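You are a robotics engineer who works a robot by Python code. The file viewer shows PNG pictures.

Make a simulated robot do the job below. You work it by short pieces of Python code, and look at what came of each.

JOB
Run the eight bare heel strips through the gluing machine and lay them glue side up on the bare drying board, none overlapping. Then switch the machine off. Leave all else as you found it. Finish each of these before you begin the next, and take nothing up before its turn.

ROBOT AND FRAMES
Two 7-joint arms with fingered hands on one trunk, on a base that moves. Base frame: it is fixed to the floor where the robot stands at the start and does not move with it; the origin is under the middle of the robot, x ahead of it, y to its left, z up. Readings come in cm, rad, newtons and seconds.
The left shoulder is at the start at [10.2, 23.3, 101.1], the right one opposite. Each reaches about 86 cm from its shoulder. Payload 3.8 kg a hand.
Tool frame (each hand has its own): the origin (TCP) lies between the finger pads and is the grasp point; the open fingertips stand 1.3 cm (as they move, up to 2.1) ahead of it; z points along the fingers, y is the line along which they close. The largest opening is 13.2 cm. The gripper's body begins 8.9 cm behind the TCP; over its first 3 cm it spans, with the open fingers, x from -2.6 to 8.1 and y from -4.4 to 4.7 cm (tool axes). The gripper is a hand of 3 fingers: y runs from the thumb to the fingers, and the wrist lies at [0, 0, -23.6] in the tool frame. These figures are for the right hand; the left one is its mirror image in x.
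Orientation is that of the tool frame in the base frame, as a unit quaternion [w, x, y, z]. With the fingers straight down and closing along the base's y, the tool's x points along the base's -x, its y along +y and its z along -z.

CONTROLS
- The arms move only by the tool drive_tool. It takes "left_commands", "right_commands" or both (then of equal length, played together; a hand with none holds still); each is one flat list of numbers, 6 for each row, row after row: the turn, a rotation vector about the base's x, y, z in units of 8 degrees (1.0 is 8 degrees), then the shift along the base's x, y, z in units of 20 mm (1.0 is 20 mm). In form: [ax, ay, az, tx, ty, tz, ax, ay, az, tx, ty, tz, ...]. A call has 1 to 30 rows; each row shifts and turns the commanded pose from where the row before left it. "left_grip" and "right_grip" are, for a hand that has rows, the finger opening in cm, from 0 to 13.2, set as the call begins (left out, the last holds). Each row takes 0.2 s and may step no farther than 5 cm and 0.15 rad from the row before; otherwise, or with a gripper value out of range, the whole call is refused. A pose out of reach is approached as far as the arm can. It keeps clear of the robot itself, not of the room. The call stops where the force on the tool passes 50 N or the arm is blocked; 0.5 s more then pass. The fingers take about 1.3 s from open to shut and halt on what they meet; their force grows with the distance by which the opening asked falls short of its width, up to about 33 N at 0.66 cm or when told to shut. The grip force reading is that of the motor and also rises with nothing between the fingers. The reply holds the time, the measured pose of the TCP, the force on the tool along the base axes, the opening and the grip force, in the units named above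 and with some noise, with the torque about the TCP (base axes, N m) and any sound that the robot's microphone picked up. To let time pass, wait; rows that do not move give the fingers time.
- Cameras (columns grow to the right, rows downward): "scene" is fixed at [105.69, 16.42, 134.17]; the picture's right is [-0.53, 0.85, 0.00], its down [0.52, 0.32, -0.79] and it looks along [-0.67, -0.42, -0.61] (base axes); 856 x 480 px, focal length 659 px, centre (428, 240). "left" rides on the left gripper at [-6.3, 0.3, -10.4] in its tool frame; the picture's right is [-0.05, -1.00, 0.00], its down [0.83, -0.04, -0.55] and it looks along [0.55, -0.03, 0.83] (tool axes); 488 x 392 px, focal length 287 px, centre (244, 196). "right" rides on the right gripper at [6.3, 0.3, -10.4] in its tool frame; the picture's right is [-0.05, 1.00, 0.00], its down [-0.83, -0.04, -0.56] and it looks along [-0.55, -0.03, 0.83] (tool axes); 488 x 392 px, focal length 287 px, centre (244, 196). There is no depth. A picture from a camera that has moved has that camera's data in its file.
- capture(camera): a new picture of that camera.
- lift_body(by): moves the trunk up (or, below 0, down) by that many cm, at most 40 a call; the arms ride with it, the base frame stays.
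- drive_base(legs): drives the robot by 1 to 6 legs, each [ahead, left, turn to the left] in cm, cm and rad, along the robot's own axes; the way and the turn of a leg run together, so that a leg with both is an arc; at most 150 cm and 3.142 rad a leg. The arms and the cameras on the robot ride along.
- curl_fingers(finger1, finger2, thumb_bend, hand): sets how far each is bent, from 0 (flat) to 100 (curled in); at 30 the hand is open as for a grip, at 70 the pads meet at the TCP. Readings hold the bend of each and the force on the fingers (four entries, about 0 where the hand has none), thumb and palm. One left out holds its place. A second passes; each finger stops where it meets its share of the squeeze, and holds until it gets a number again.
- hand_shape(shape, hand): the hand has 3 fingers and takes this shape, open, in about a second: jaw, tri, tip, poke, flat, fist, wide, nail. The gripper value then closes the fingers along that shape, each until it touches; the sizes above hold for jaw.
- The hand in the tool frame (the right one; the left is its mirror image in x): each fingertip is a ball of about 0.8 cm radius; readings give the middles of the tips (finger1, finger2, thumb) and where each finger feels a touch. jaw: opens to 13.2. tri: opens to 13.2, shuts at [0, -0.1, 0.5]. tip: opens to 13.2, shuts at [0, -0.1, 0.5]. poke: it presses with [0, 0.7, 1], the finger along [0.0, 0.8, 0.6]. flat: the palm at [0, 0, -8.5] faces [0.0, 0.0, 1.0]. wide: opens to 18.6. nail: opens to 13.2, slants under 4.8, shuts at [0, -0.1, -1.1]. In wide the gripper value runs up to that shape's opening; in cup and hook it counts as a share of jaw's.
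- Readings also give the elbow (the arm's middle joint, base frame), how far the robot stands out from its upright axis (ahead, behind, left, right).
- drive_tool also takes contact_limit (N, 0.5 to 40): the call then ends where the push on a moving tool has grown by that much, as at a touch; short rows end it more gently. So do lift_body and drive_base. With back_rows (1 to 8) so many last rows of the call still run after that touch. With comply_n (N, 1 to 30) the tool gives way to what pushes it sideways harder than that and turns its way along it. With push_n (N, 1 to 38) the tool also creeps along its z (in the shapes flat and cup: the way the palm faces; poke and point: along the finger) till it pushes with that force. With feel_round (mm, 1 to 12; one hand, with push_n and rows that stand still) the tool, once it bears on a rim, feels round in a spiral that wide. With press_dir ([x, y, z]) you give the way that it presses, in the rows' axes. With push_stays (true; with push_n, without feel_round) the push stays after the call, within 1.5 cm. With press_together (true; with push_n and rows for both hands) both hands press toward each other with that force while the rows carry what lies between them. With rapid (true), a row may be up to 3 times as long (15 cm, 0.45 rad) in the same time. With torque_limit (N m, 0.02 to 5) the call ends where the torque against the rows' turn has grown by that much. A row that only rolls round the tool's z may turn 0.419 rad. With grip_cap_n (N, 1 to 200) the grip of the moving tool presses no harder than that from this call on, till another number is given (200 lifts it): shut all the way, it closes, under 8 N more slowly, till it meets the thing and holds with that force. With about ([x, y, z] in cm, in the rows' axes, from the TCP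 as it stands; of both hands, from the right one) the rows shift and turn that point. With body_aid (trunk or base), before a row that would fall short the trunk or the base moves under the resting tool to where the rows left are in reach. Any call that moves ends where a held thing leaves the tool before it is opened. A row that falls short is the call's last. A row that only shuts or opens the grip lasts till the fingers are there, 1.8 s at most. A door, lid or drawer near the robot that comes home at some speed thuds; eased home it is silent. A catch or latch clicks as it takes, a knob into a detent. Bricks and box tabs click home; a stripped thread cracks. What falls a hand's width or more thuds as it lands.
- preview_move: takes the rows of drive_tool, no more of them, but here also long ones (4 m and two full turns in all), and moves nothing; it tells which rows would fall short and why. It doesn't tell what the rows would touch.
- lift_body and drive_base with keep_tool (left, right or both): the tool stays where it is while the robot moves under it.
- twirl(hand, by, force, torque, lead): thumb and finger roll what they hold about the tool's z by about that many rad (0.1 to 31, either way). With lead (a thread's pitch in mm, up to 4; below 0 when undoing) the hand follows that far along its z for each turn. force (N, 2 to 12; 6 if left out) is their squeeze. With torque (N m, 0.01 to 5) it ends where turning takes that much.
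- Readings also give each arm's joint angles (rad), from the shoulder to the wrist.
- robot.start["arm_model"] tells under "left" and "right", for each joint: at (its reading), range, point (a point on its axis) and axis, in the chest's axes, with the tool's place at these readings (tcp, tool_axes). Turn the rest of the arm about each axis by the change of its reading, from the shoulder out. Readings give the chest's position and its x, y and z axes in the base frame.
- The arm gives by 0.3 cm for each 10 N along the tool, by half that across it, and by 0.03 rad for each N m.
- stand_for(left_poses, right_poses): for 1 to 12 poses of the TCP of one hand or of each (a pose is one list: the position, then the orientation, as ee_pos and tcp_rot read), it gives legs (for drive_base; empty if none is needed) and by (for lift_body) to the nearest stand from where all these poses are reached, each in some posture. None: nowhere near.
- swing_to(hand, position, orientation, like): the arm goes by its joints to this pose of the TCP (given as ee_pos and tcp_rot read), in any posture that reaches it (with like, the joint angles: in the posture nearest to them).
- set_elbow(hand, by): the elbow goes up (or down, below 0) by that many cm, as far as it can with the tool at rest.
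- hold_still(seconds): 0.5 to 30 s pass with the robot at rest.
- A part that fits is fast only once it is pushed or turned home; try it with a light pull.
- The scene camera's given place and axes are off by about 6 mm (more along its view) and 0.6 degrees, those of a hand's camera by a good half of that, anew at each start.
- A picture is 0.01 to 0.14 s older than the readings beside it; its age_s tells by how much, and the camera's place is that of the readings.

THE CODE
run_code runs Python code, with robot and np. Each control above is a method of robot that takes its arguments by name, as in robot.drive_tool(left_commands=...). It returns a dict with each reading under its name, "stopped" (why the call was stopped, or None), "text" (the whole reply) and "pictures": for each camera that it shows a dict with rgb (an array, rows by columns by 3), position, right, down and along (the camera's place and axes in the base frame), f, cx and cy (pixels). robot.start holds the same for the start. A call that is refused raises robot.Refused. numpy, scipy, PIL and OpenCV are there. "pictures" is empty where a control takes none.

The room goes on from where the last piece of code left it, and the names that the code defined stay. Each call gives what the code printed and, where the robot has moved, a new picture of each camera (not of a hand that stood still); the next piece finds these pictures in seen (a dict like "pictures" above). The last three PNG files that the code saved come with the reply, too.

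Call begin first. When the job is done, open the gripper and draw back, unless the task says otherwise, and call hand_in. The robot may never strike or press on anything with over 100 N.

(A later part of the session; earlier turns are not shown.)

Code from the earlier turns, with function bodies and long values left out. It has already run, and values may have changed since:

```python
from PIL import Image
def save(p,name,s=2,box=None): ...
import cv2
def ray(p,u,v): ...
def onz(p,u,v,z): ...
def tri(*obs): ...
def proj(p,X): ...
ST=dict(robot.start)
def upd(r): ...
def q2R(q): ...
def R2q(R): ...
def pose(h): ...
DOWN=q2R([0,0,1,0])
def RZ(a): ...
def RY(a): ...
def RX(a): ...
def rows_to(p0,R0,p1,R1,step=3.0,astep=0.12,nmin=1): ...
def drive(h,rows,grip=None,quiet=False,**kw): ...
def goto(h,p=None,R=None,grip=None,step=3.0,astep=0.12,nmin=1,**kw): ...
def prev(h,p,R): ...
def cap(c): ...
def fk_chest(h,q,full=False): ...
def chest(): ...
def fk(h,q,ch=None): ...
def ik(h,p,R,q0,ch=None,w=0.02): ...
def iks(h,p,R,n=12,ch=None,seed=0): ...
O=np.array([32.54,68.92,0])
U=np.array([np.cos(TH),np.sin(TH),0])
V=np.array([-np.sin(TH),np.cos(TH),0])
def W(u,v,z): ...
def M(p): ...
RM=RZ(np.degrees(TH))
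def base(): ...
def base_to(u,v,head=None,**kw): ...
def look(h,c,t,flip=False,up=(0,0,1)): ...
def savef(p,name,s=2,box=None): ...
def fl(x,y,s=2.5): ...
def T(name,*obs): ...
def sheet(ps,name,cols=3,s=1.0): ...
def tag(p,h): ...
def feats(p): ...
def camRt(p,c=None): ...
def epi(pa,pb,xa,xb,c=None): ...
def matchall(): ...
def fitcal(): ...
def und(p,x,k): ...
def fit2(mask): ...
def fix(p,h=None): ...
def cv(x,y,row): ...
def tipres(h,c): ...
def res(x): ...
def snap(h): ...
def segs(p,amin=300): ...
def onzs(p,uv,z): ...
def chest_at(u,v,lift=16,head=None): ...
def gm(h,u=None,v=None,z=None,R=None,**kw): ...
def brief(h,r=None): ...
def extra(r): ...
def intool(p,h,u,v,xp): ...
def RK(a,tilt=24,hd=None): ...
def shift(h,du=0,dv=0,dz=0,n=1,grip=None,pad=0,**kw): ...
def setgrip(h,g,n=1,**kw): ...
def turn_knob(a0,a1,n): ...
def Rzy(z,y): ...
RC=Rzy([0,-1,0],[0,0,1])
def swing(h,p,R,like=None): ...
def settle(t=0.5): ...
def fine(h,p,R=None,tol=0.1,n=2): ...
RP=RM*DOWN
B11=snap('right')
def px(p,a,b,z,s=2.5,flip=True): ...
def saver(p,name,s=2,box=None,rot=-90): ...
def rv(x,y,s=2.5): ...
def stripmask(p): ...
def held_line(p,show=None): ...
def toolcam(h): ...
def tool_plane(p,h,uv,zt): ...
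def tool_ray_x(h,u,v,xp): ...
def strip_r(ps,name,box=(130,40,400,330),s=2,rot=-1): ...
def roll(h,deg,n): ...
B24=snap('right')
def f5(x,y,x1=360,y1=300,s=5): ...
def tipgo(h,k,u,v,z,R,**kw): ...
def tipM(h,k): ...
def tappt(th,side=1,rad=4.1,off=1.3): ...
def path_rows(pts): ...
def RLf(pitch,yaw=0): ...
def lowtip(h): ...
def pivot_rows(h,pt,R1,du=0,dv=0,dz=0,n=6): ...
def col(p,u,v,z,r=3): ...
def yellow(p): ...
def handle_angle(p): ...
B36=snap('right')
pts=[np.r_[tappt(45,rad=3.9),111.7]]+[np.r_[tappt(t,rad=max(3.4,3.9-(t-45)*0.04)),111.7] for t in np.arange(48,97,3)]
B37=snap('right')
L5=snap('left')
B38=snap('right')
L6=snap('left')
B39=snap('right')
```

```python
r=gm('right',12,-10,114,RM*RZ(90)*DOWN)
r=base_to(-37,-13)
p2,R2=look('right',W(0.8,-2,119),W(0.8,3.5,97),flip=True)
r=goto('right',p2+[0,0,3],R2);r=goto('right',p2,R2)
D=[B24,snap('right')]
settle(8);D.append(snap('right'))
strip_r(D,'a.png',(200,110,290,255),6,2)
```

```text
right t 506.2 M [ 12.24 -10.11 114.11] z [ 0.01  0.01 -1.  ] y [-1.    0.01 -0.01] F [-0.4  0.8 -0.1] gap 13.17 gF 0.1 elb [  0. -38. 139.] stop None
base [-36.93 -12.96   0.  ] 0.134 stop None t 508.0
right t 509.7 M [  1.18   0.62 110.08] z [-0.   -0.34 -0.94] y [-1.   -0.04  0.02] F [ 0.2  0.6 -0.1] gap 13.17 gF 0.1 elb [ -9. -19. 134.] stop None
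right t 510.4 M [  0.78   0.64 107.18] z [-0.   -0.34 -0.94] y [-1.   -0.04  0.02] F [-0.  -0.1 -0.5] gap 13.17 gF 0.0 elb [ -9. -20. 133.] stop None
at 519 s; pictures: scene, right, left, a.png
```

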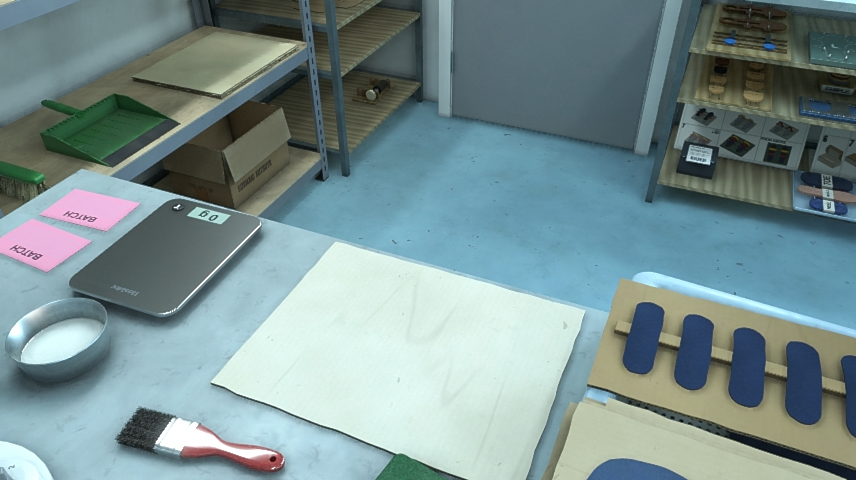

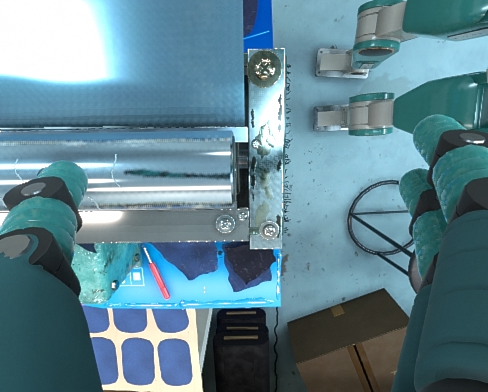

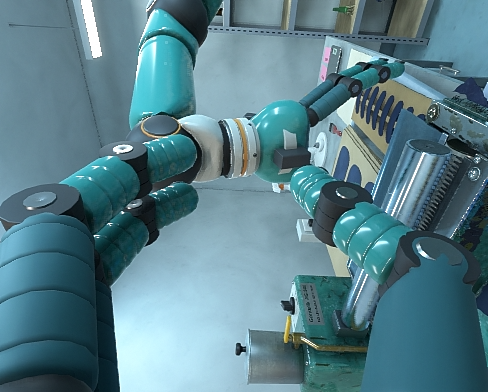

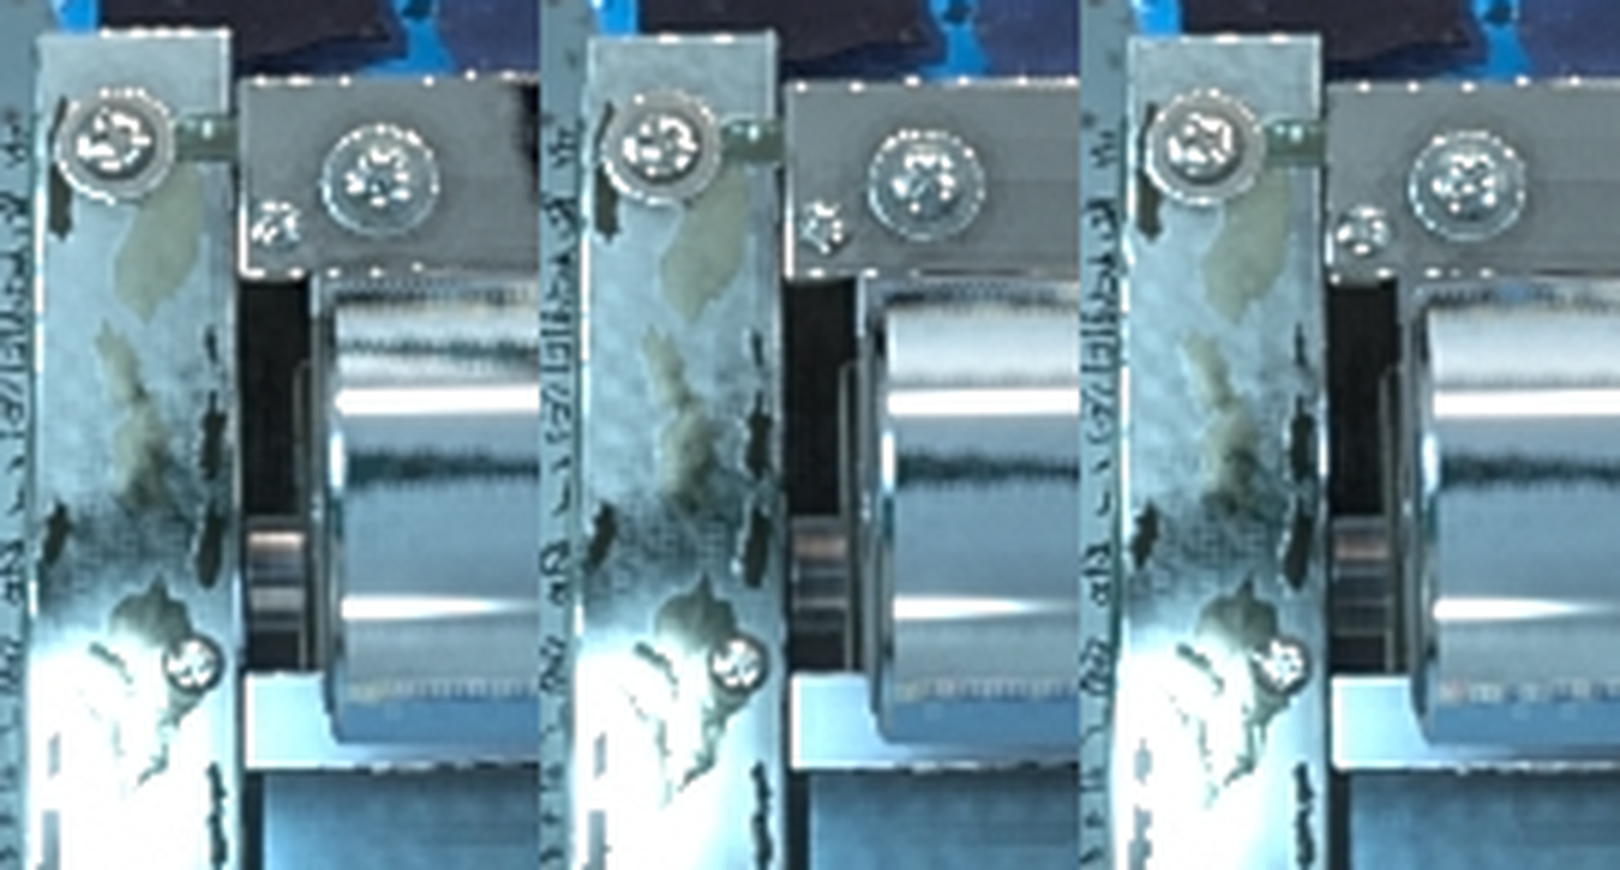

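```python
r=gm('right',4,-22,112,RM*RZ(45)*DOWN,grip=3.8)
def find_strip(p,u,v,z=84.5):
    m=cv2.morphologyEx(stripmask(p),cv2.MORPH_OPEN,np.ones((3,3),np.uint8))
    n,lab=cv2.connectedComponents(m);x,y=proj(p,W(u,v,z)).astype(int);k=lab[y,x]
    assert k>0
    ys,xs=np.nonzero(lab==k);uv=np.c_[xs+.5,ys+.5]
    X=onzs(p,uv,z)
    zz=84.85-0.65*np.clip(np.abs(X[:,0]-11.2)/5.5,0,1)**1.5
    o=M(p['position']);X=o+(X-o)*((zz-o[2])/(z-o[2]))[:,None]
    u0,u1=X[:,0].min(),X[:,0].max();cs=[]
    for uu in np.arange(u0+1.8,u1-1.7,0.5):
        s=X[np.abs(X[:,0]-uu)<0.1];cs.append((uu,(s[:,1].min()+s[:,1].max())/2,np.ptp(s[:,1])))
    cs=np.array(cs);c=np.polyfit(cs[:,0],cs[:,1],1)
    print('strip u',round(u0,2),round(u1,2),'v@8.3',round(np.polyval(c,8.3),2),'ang',round(np.degrees(np.arctan(c[0])),1),'w',cs[:,2].min().round(2),cs[:,2].max().round(2))
    return u0,c
r=gm('right',8.3,-31.8,98,RP)
r=gm('right',8.3,-31.8,89.5,RP);settle()
P1=snap('right');u0,c=find_strip(P1,11.2,-31.8);find_strip(B11,11.2,-26.9)
savef(P1,'a.png',2)
```

```text
right t 522.9 M [  3.93 -21.99 112.03] z [ 0. -0. -1.] y [-0.71  0.71 -0.  ] F [-0.1  0.2 -0.1] gap 3.38 gF 0.1 elb [-11. -47. 140.] stop None
right t 525.0 M [  8.4  -31.87  97.89] z [-0.  0. -1.] y [-0.  1.  0.] F [ 0.9 -0.   0.4] gap 3.67 gF 0.0 elb [ -9. -52. 135.] stop None
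right t 526.2 M [  8.45 -31.65  89.52] z [ 0.  0. -1.] y [0. 1. 0.] F [-0.6 -0.4  0.3] gap 3.67 gF 0.0 elb [ -6. -51. 131.] stop None
strip u 5.81 16.35 v@8.3 -31.88 ang 0.7 w 2.73 2.93
strip u 5.72 16.29 v@8.3 -26.91 ang 0.6 w 2.79 2.99
at 527 s; pictures: scene, right, a.png
```

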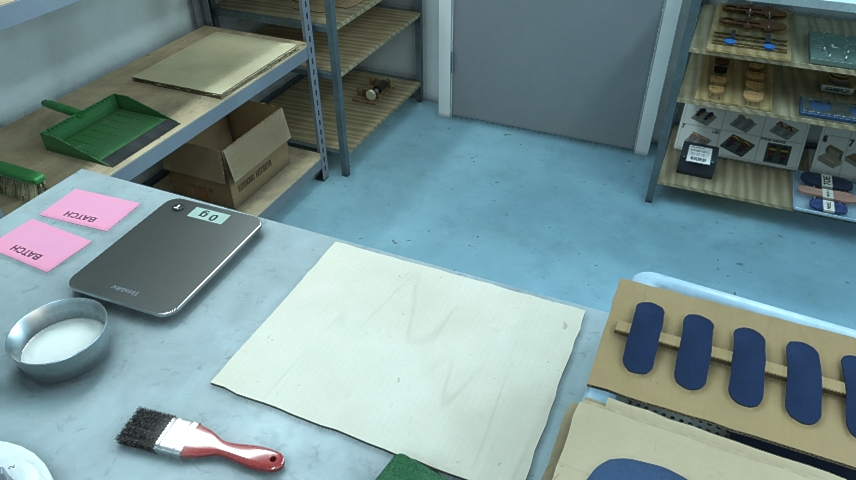

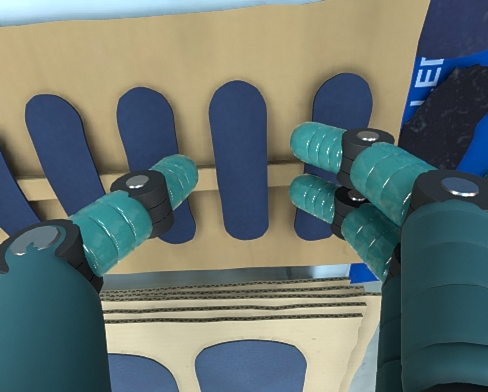

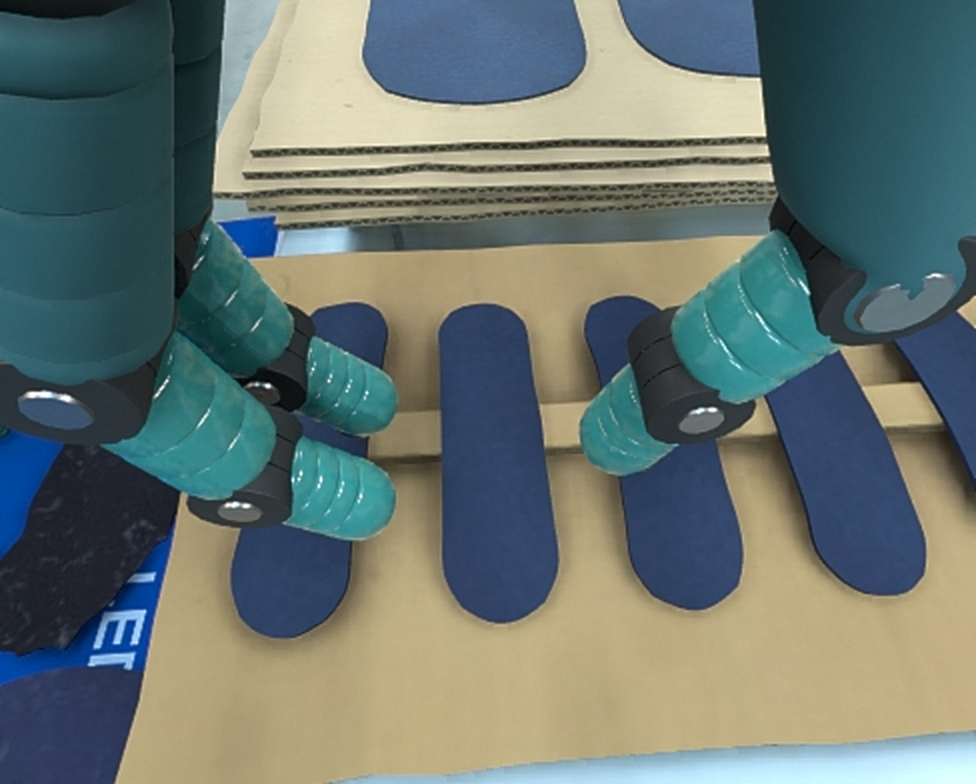

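```python
def pick(u0,c,g=2.2):
    ug=min(u0+2.6,8.35);vg=np.polyval(c,ug)+0.1
    ang=np.degrees(np.arctan(c[0]));Rg=RM*RZ(ang if abs(ang)>2 else 0)*DOWN
    goto('right',W(ug,vg,86.6),Rg,grip=3.7,quiet=True)
    fine('right',W(ug,vg,86.6),Rg)
    r=shift('right',dz=85.1-pose('right')[0][2],n=10,contact_limit=2.0,quiet=True)
    D=[snap('right')]
    r=drive('right',[[0]*6]*4,grip=g,grip_cap_n=3);settle()
    D.append(snap('right'))
    r=shift('right',dz=3,n=6);settle()
    D.append(snap('right'))
    return D
D=pick(u0,c)
c2,xm=held_line(D[-1]);strip_r(D,'a.png',(130,60,370,330),2.4,2)
```

```text
right t 532.6 M [  8.37 -31.85  86.69] z [ 0.  0. -1.] y [0. 1. 0.] F [ 0.4 -0.4 -0.3] gap 3.67 gF 0.2 elb [ -5. -51. 129.] stop None
   >> stopped in row 10 (right hand): the force on the tool changed by as much as was asked; the commanded pose now lies on the row's line, as far along as the tool got
right t 535.1 M [  8.33 -32.07  85.27] z [-0.  0. -1.] y [0. 1. 0.] F [-0.1 -0.4  0.6] gap 3.56 gF 0.1 elb [ -5. -50. 128.] stop stopped in row 10 (right hand): the force on the tool changed by as much as was asked; the commanded pose now lies on the row's line, as far along as the tool got
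right t 536.6 M [  8.34 -32.07  85.27] z [ 0.  0. -1.] y [0. 1. 0.] F [-0.4 -0.4 -1. ] gap 2.24 gF 2.3 elb [ -5. -50. 128.] stop None
   >> stopped in row 6 (right hand): the held thing left the tool; the commanded pose is now the measured one
right t 539.4 M [  8.33 -32.06  88.39] z [ 0.  0. -1.] y [0. 1. 0.] F [ 0.1 -0.6  0.3] gap 2.07 gF 0.2 elb [ -6. -51. 130.] stop stopped in row 6 (right hand): the held thing left the tool; the commanded pose is now the measured one
held: ext -4.12 3.79 centre [-0.12  0.05  0.07  0.13  0.14] w [2.21 2.06 2.15 2.19 1.28] angle -0.3 y0 0.12
at 540 s; pictures: scene, right, a.png
```

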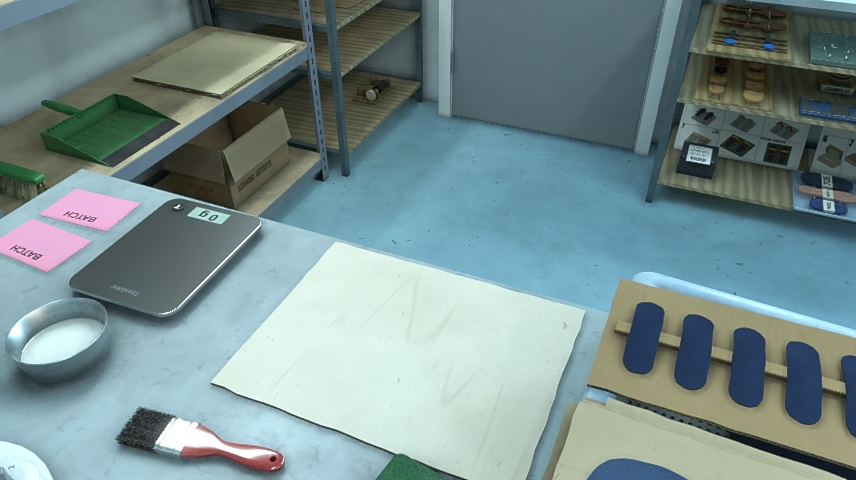

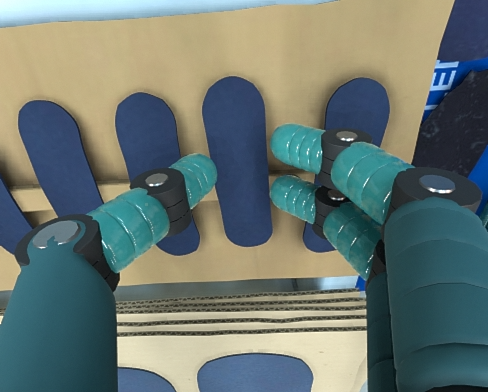

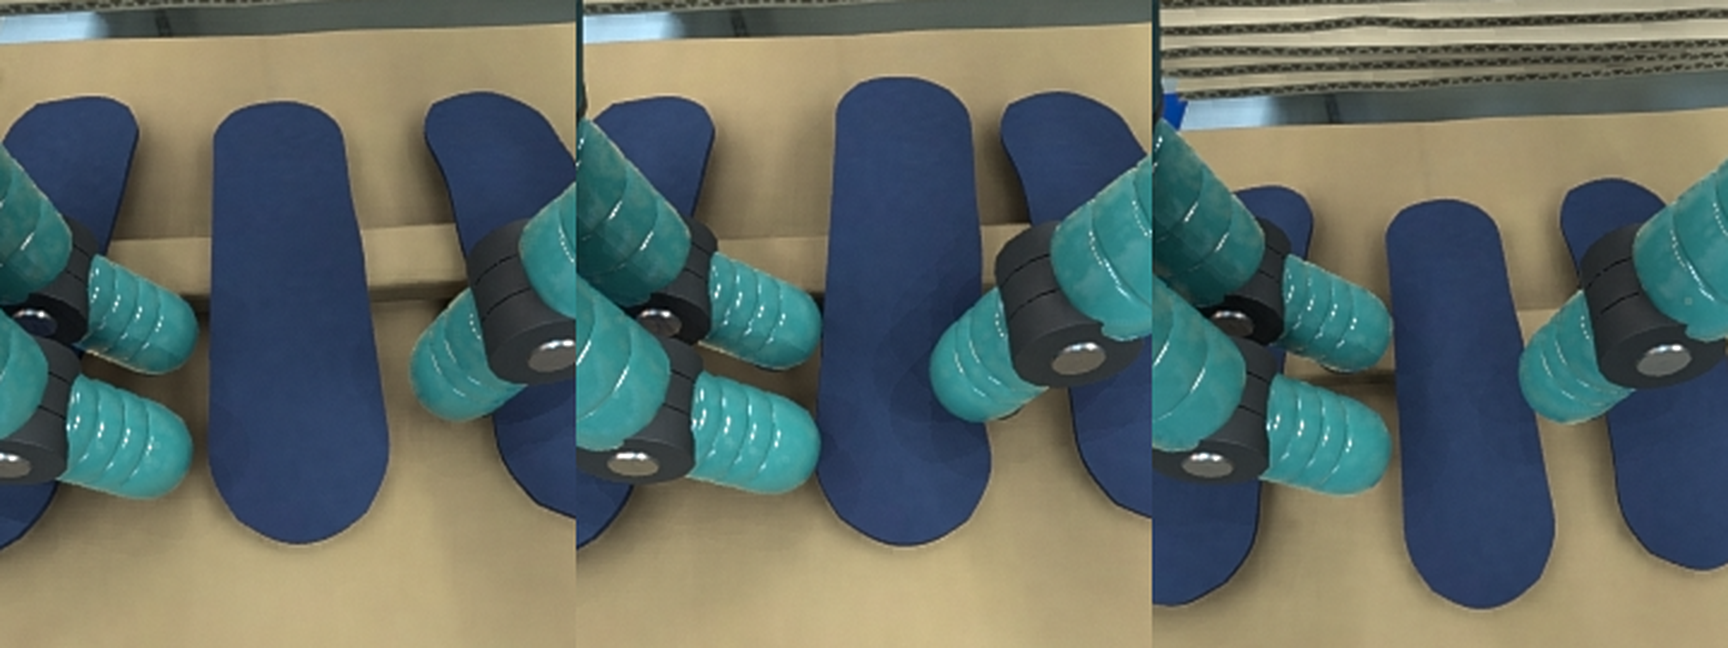

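```python
def hover(v):
    goto('right',W(8.3,v,89.5),RP,grip=3.7,quiet=True);settle()
    p=snap('right');return find_strip(p,11.2,v)
def pick(u0,c,g=2.2,lean=2.2,press=0.12,ug=None):
    ug=ug or min(u0+2.6,8.35);vg=np.polyval(c,ug)+0.15
    ang=np.degrees(np.arctan(c[0]));Rg=RM*RZ(ang if abs(ang)>2 else 0)*RX(lean)*DOWN
    goto('right',W(ug,vg,86.2),Rg,grip=3.7,quiet=True)
    fine('right',W(ug,vg,86.2),Rg)
    r=shift('right',dz=-1.3,n=10,contact_limit=2.5,quiet=True)
    r=shift('right',dz=-press,n=1,pad=2);print(ST['right_finger forces'],[tipM('right',k) for k in range(3)])
    D=[snap('right')]
    r=drive('right',[[0]*6]*4,grip=g,grip_cap_n=10);print(ST['right_finger forces'],[tipM('right',k) for k in range(3)])
    D.append(snap('right'))
    r=shift('right',dz=3,n=6);settle()
    D.append(snap('right'))
    return D
u0,c=hover(-31.9)
D=pick(u0,c)
strip_r(D,'a.png',(130,60,370,330),2.4,2);c2,xm=held_line(D[-1])
```

```text
strip u 5.4 15.88 v@8.3 -32.38 ang 3.0 w 2.74 2.97
right t 547.8 M [  8.02 -32.28  86.35] z [ 0.    0.04 -1.  ] y [-0.05  1.    0.04] F [-0.7  0.1 -0.9] gap 3.63 gF 0.2 elb [ -6. -52. 129.] stop None
   >> stopped in row 8 (right hand): the force on the tool changed by as much as was asked; the commanded pose now lies on the row's line, as far along as the tool got
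right t 550.1 M [  8.01 -32.22  85.38] z [ 0.    0.04 -1.  ] y [-0.05  1.    0.04] F [-0.5  0.8  0.2] gap 3.63 gF 0.0 elb [ -6. -52. 128.] stop stopped in row 8 (right hand): the force on the tool changed by as much as was asked; the commanded pose now lies on the row's line, as far along as the tool got
right t 550.9 M [  8.03 -32.21  85.35] z [ 0.    0.04 -1.  ] y [-0.05  1.    0.04] F [0.  0.8 3.1] gap 3.63 gF 0.1 elb [ -6. -52. 128.] stop None
[0.1, 0.0, 0.0, 0.0, 2.4, 0.1] [array([  6.77, -29.52,  84.99]), array([  9.07, -29.55,  84.85]), array([  8.19, -34.92,  84.86])]
   >> stopped in row 4 (right hand): the held thing left the tool; the commanded pose is now the measured one
right t 553.1 M [  8.03 -32.22  85.36] z [-0.    0.04 -1.  ] y [-0.05  1.    0.04] F [0.1 0.7 2.9] gap 2.32 gF 0.0 elb [ -5. -52. 128.] stop stopped in row 4 (right hand): the held thing left the tool; the commanded pose is now the measured one
[0.1, 0.0, 0.0, 0.0, 0.0, 0.0] [array([  6.73, -30.33,  84.96]), array([  9.13, -30.25,  84.9 ]), array([  8.1 , -34.22,  84.84])]
right t 555.0 M [  8.03 -32.22  88.21] z [-0.    0.04 -1.  ] y [-0.05  1.    0.04] F [ 0.4  0.  -0.4] gap 2.16 gF 0.1 elb [ -7. -53. 130.] stop None
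held: ext -21.23 6.37 centre [-0.18 -0.12  0.24  0.11 -0.49 -0.57 -0.64 -0.71] w [18.32 20.25 21.15 22.2  24.22 25.16 26.13 27.1 ] angle 10.2 y0 0.44
at 556 s; pictures: scene, a.png
```

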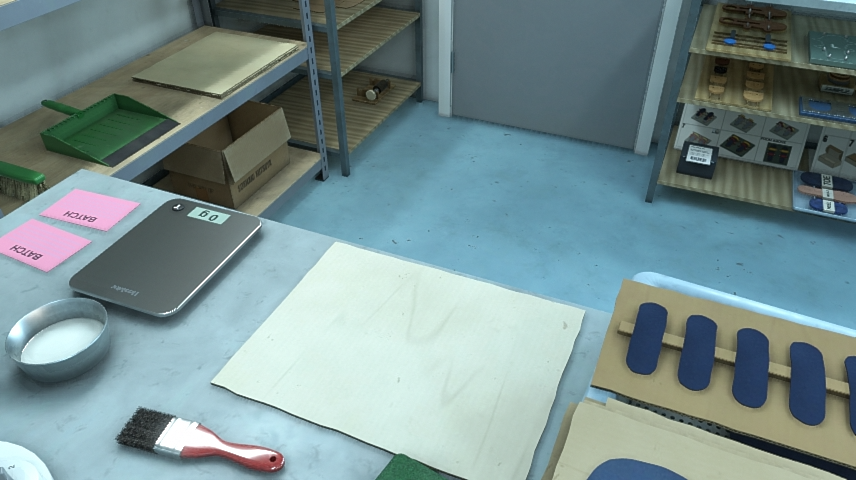

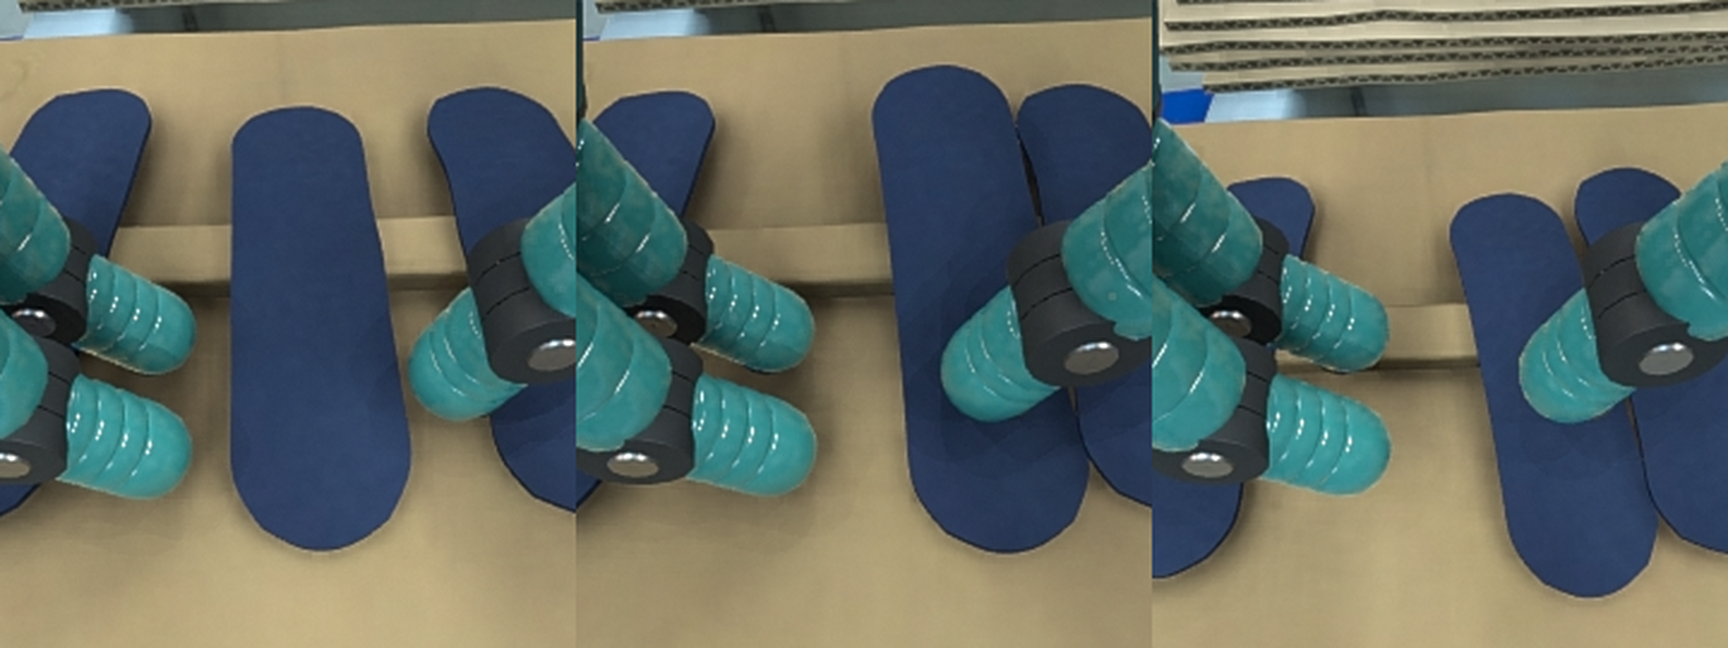

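```python
r=gm('right',8,-28,104,RP)
r=gm('right',10,-12,114,RM*RZ(90)*DOWN)
r=gm('left',4,8,114,RC,grip=13.2)
D=[]
r=drive('right',[[0]*6]*3,grip=3.0,grip_cap_n=200,quiet=True);settle();D.append(snap('left'));print(ST['right_fingertips'])
r=upd(robot.hand_shape(shape='nail',hand='right'));extra(r)
for g in (4.8,4.0,3.0,2.2):
    r=drive('right',[[0]*6]*4,grip=g,quiet=True);settle();D.append(snap('left'));print(g,ST['right_finger_gap'],ST['right_fingertips'])
ims=[np.rot90(np.asarray(p['rgb'])[110:260,170:290],-1) for p in D]+[np.zeros((120,150,3),np.uint8)]
Image.fromarray(np.vstack([np.hstack(ims[:3]),np.hstack(ims[3:])])).resize((1800,960),Image.LANCZOS).save('a.png')
```

```text
right t 559.4 M [  8.   -27.97 104.22] z [-0. -0. -1.] y [-0.  1. -0.] F [0.  0.1 0.8] gap 2.16 gF 0.0 elb [ -9. -51. 136.] stop None
right t 562.6 M [  9.79 -12.01 113.93] z [-0.  0. -1.] y [-1. -0.  0.] F [-0.5 -0.  -0.4] gap 2.16 gF 0.0 elb [ -5. -38. 136.] stop None
left t 564.5 M [  4.03   7.96 113.96] z [ 0. -1. -0.] y [-0. -0.  1.] F [ 0.1  0.6 -0.2] gap 13.16 gF 0.0 elb [-24.  42. 120.] stop None
[[1.21, 2.29, 0.55], [-1.13, 2.29, 0.49], [0.04, -2.41, 0.37]]
4.8 4.87 [[1.22, 3.23, -1.1], [-1.14, 3.14, -1.07], [0.05, -3.23, -1.23]]
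4.0 3.85 [[1.19, 2.77, -1.16], [-1.15, 2.79, -1.1], [0.05, -2.93, -1.2]]
3.0 2.88 [[1.19, 2.27, -1.14], [-1.23, 2.34, -1.07], [0.0, -2.46, -1.21]]
2.2 2.15 [[1.28, 1.89, -1.12], [-1.14, 1.87, -1.07], [-0.04, -2.01, -1.23]]
at 577 s; pictures: scene, right, left, a.png
```

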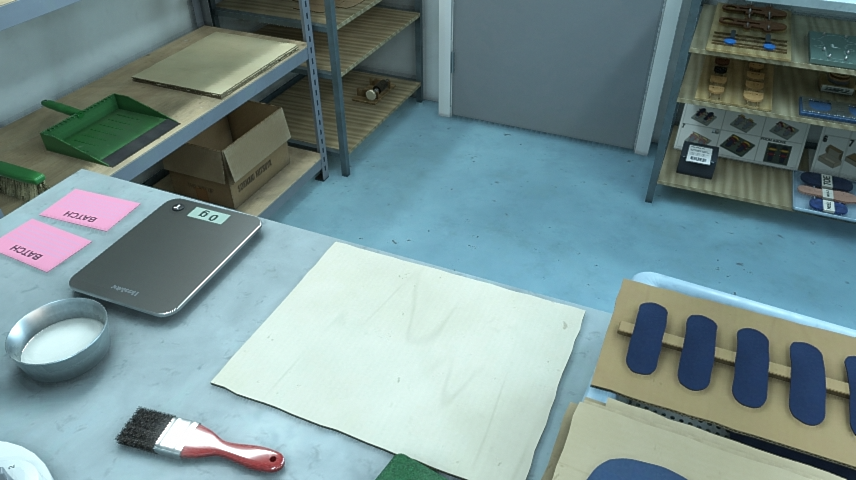

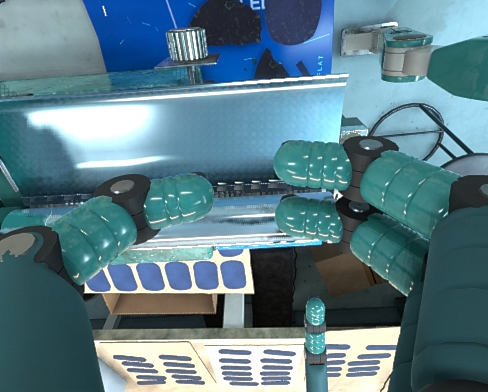

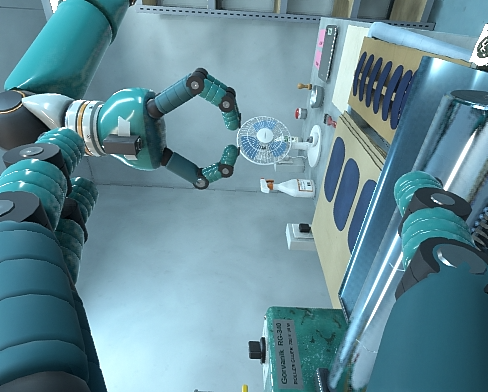

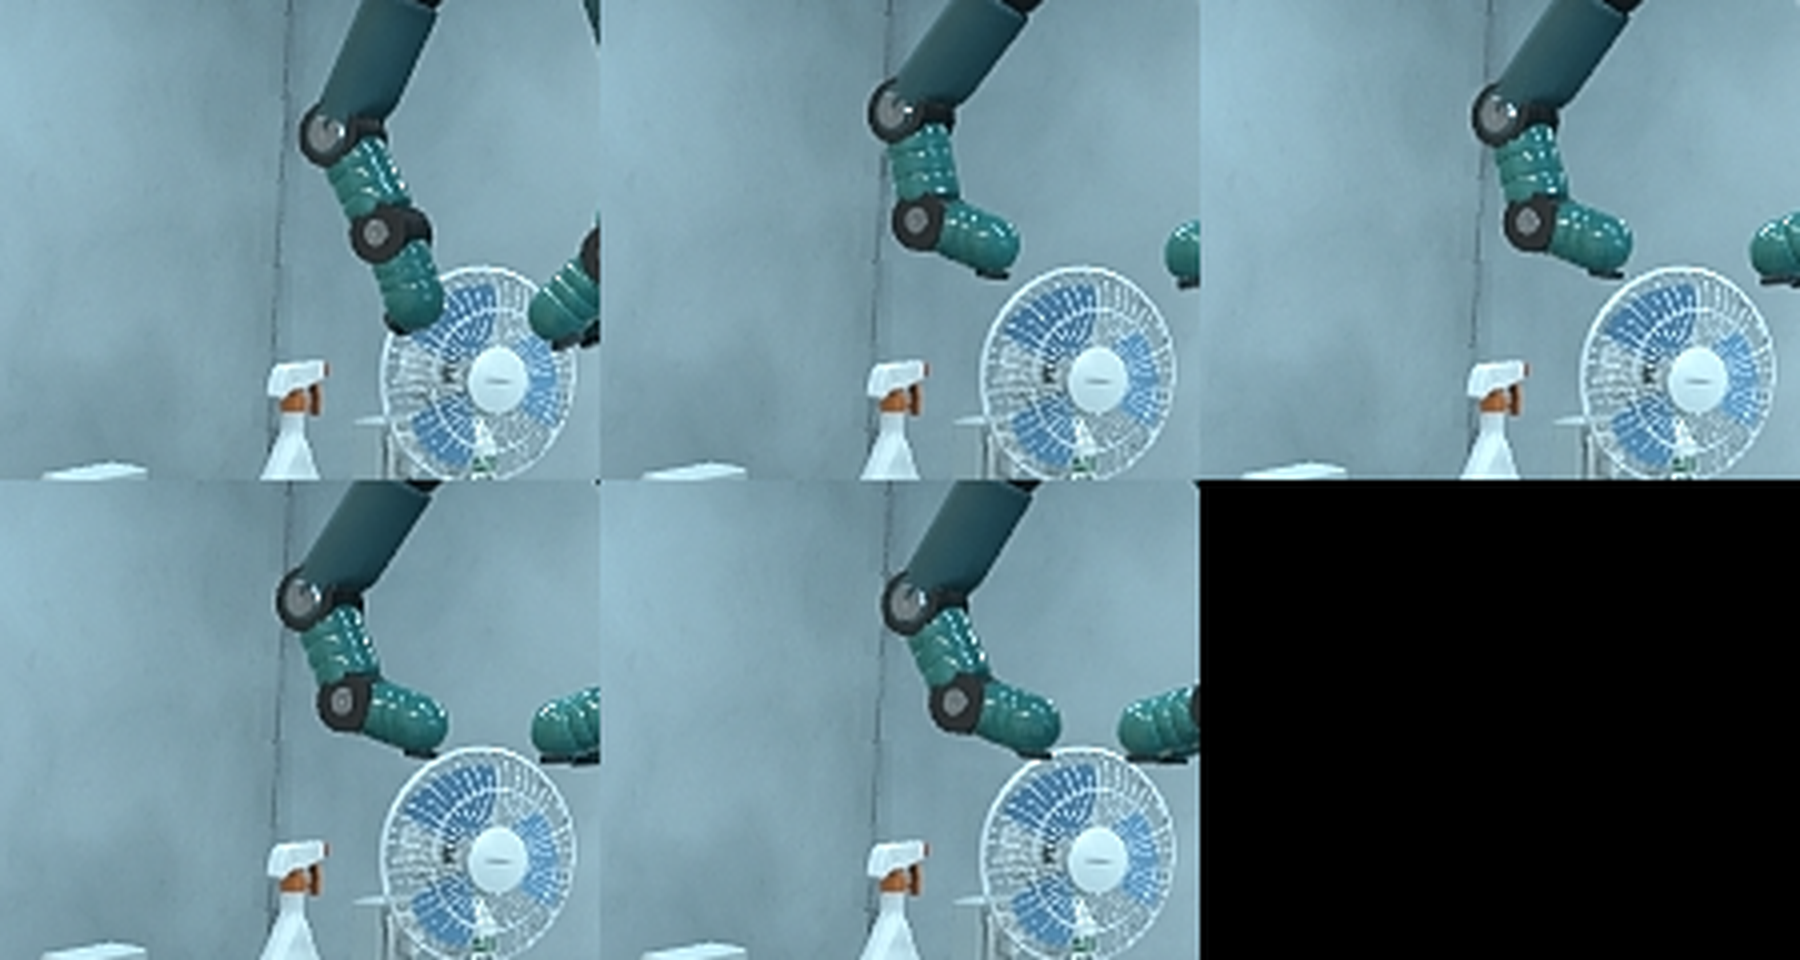

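```python
r=gm('left',4,18,112,RC,grip=4)
r=gm('right',8,-24,108,RM*RZ(45)*DOWN,grip=4.4)
r=gm('right',8.3,-33.2,98,RP)
r=gm('right',8.3,-33.2,90,RP);settle()
P2=snap('right');savef(P2,'a.png',2.5)
def topview(p,name,u0,u1,v0,v1,z,s=40):
    uu,vv=np.meshgrid(np.arange(u1,u0,-1/s),np.arange(v1,v0,-1/s),indexing='ij')
    X=O+uu[...,None]*U+vv[...,None]*V+np.array([0,0,z]);d=X-p['position'];zz=d@p['along']
    mx=(p['cx']+p['f']*(d@p['right'])/zz-0.5).astype(np.float32);my=(p['cy']+p['f']*(d@p['down'])/zz-0.5).astype(np.float32)
    im=cv2.remap(np.asarray(p['rgb']).astype(np.uint8),mx,my,cv2.INTER_CUBIC)
    st=2 if u1-u0<25 else 5
    for u in np.arange(np.ceil(u0/st)*st,u1,st):
        y=int((u1-u)*s);cv2.line(im,(0,y),(14,y),(255,0,0),1);cv2.putText(im,str(int(u)),(16,y+4),0,0.45,(255,0,0),1)
    for v in np.arange(np.ceil(v0/st)*st,v1,st):
        x=int((v1-v)*s);cv2.line(im,(x,0),(x,14),(255,0,0),1);cv2.putText(im,str(int(v)),(x-14,28),0,0.45,(255,0,0),1)
    if name: Image.fromarray(im).save(name)
    return im
_=topview(P2,'b.png',2,20,-44,-22,84.55)
```

```text
left t 580.4 M [  3.86  18.07 112.19] z [-0. -1.  0.] y [0. 0. 1.] F [0.1 0.6 0. ] gap 6.86 gF 0.0 elb [-25.  42. 120.] stop None
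right t 582.3 M [  7.92 -24.02 107.98] z [ 0.01  0.   -1.  ] y [-0.71  0.71 -0.  ] F [0.5 0.6 1.1] gap 4.22 gF 0.1 elb [ -8. -49. 136.] stop None
right t 584.3 M [  8.4  -33.14  98.15] z [-0.    0.01 -1.  ] y [-0.    1.    0.01] F [-0.6  0.1  0.2] gap 4.22 gF 0.1 elb [-10. -54. 133.] stop None
right t 585.4 M [  8.25 -33.24  89.89] z [ 0. -0. -1.] y [-0.  1. -0.] F [-0.2  0.4 -0.5] gap 4.22 gF 0.0 elb [ -7. -53. 130.] stop None
at 586 s; pictures: scene, right, left, a.png, b.png
```

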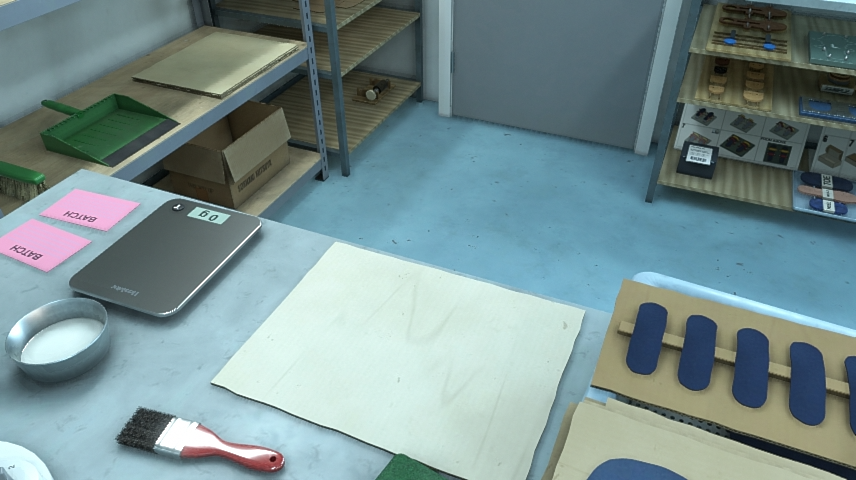

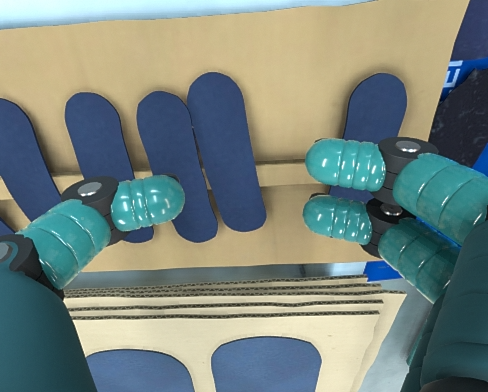

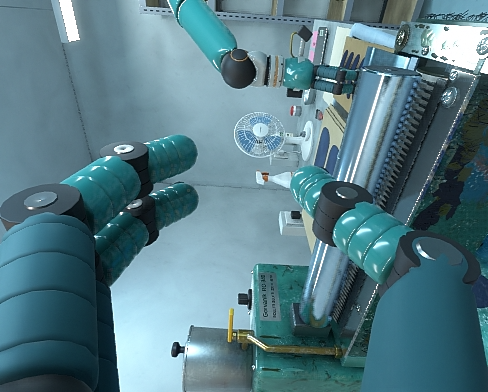

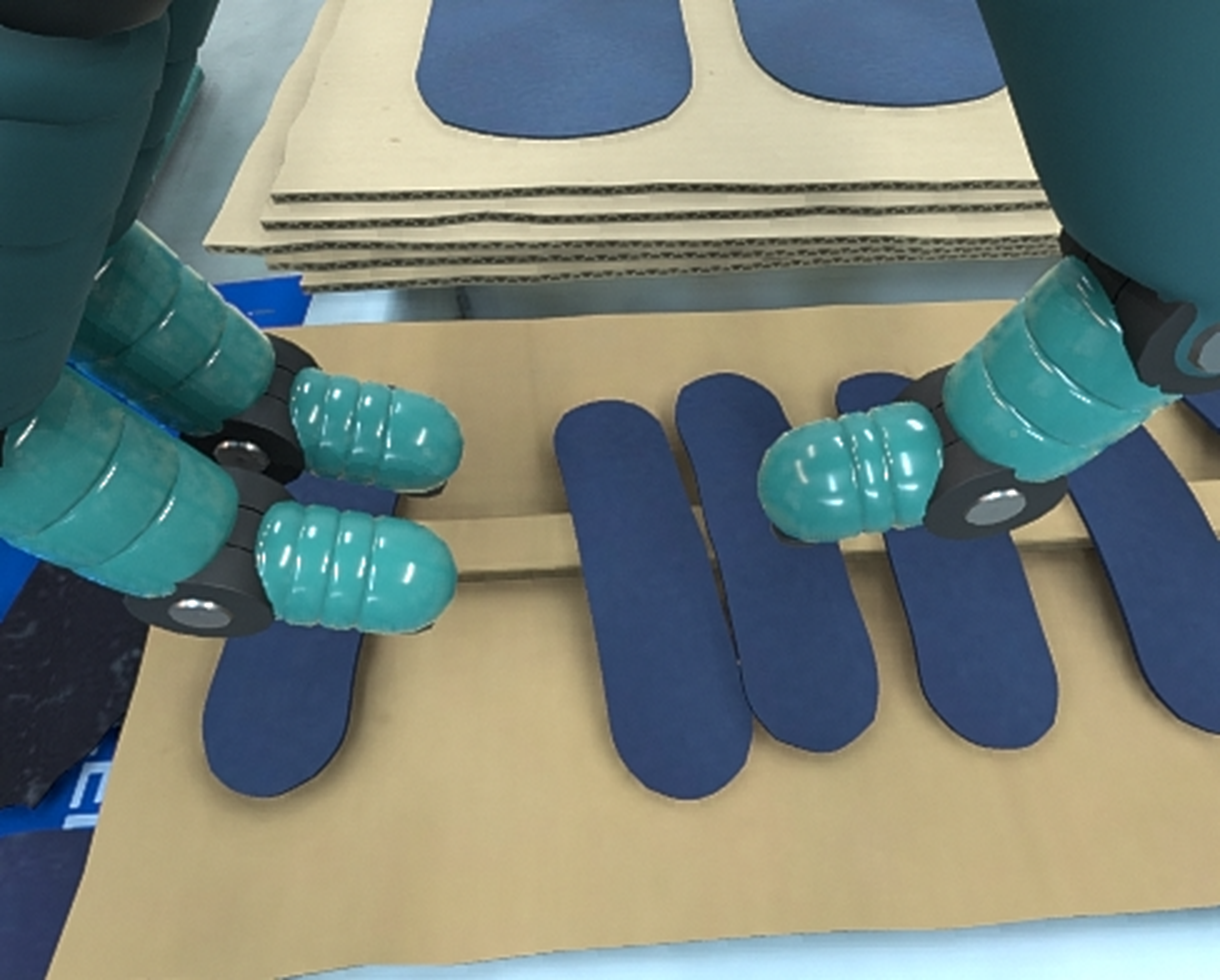

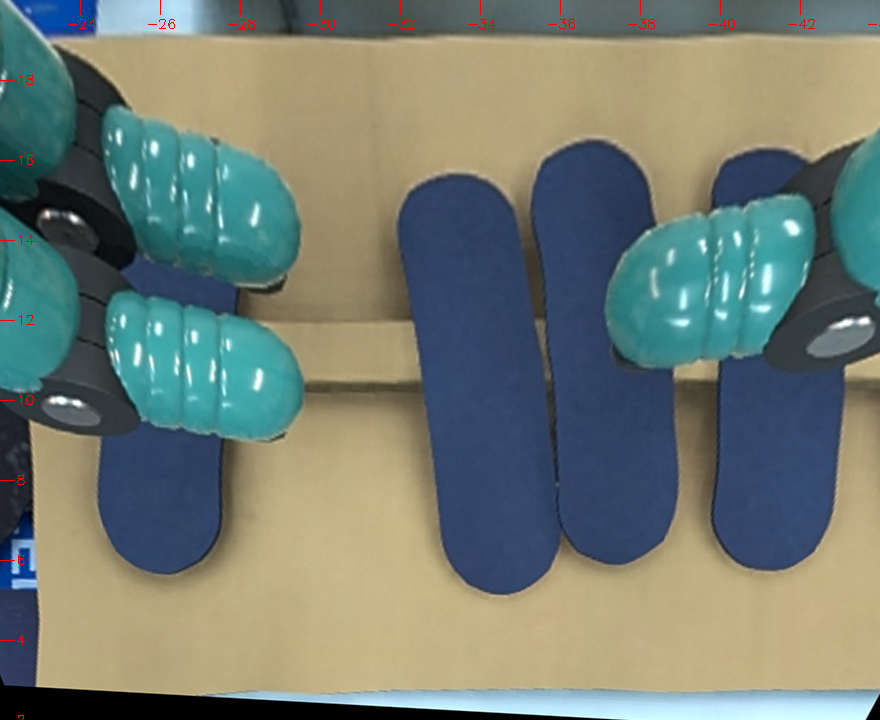

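```python
def pickn(ug,vg,ang,lean=0.0,g=1.6,lift=True):
    Rg=RM*RZ(ang)*RX(lean)*DOWN
    goto('right',W(ug,vg,85.6),Rg,grip=3.8,quiet=True)
    fine('right',W(ug,vg,85.6),Rg)
    r=shift('right',dz=-1.2,n=3,quiet=True)
    r=shift('right',dz=-1.0,n=10,contact_limit=1.8,quiet=True)
    settle();brief('right');print(ST['right_finger forces'],[tipM('right',k) for k in range(3)])
    D=[snap('right')]
    r=drive('right',[[0]*6]*3,grip=2.6,grip_cap_n=4);D.append(snap('right'))
    r=drive('right',[[0]*6]*3,grip=g);print(ST['right_finger forces'],[tipM('right',k) for k in range(3)])
    D.append(snap('right'))
    if lift:
        r=shift('right',dz=3,n=6);settle()
        D.append(snap('right'))
    return D
def grid(ps,name,box,s,rot,cols):
    ims=[np.rot90(np.asarray(p['rgb'])[box[1]:box[3],box[0]:box[2]],rot) for p in ps]
    while len(ims)%cols: ims.append(np.zeros_like(ims[0]))
    im=Image.fromarray(np.vstack([np.hstack(ims[i:i+cols]) for i in range(0,len(ims),cols)]));im.resize((int(im.width*s),int(im.height*s)),Image.LANCZOS).save(name)
D=pickn(8.35,-34.3,7,lean=-0.8)
grid(D,'a.png',(110,80,390,350),2.2,2,2)
```

```text
right t 592.0 M [  8.39 -34.31  85.59] z [-0.   -0.01 -1.  ] y [-0.12  0.99 -0.01] F [-0.2  0.3 -0.4] gap 3.74 gF 0.3 elb [ -6. -53. 127.] stop None
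   >> stopped in row 10 (right hand): the force on the tool changed by as much as was asked; the commanded pose now lies on the row's line, as far along as the tool got
right t 595.6 M [  8.48 -34.42  83.68] z [-0.   -0.01 -1.  ] y [-0.12  0.99 -0.01] F [ 0.  -1.4  1.3] gap 3.73 gF 0.0 elb [ -6. -53. 126.] stop stopped in row 10 (right hand): the force on the tool changed by as much as was asked; the commanded pose now lies on the row's line, as far along as the tool got
right t 596.2 M [  8.49 -34.42  83.68] z [-0.   -0.01 -1.  ] y [-0.12  0.99 -0.01] F [-0.7  0.5  0.5] gap 3.73 gF 0.1 elb [ -6. -53. 126.] stop None
[0.0, 0.0, 0.0, 0.0, 0.0, 0.1] [array([  6.91, -32.  ,  84.71]), array([  9.39, -31.56,  84.78]), array([  8.88, -37.19,  84.92])]
right t 597.9 M [  8.48 -34.44  83.68] z [-0.   -0.01 -1.  ] y [-0.12  0.99 -0.01] F [-0.4 -0.5  2.1] gap 2.64 gF 0.0 elb [ -6. -53. 126.] stop None
right t 599.8 M [  8.48 -34.43  83.67] z [-0.   -0.01 -1.  ] y [-0.12  0.99 -0.01] F [ 0.   0.9 -0.3] gap 1.44 gF 1.6 elb [ -6. -53. 126.] stop None
[0.1, 0.1, 0.0, 0.0, 0.0, 0.0] [array([  7.13, -33.16,  84.8 ]), array([  9.57, -32.92,  84.79]), array([  8.64, -35.98,  84.92])]
right t 601.4 M [  8.46 -34.39  86.78] z [-0.   -0.01 -1.  ] y [-0.12  0.99 -0.01] F [ 0.3 -0.4  0.1] gap 1.34 gF 0.4 elb [ -6. -53. 128.] stop None
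at 602 s; pictures: scene, right, a.png
```

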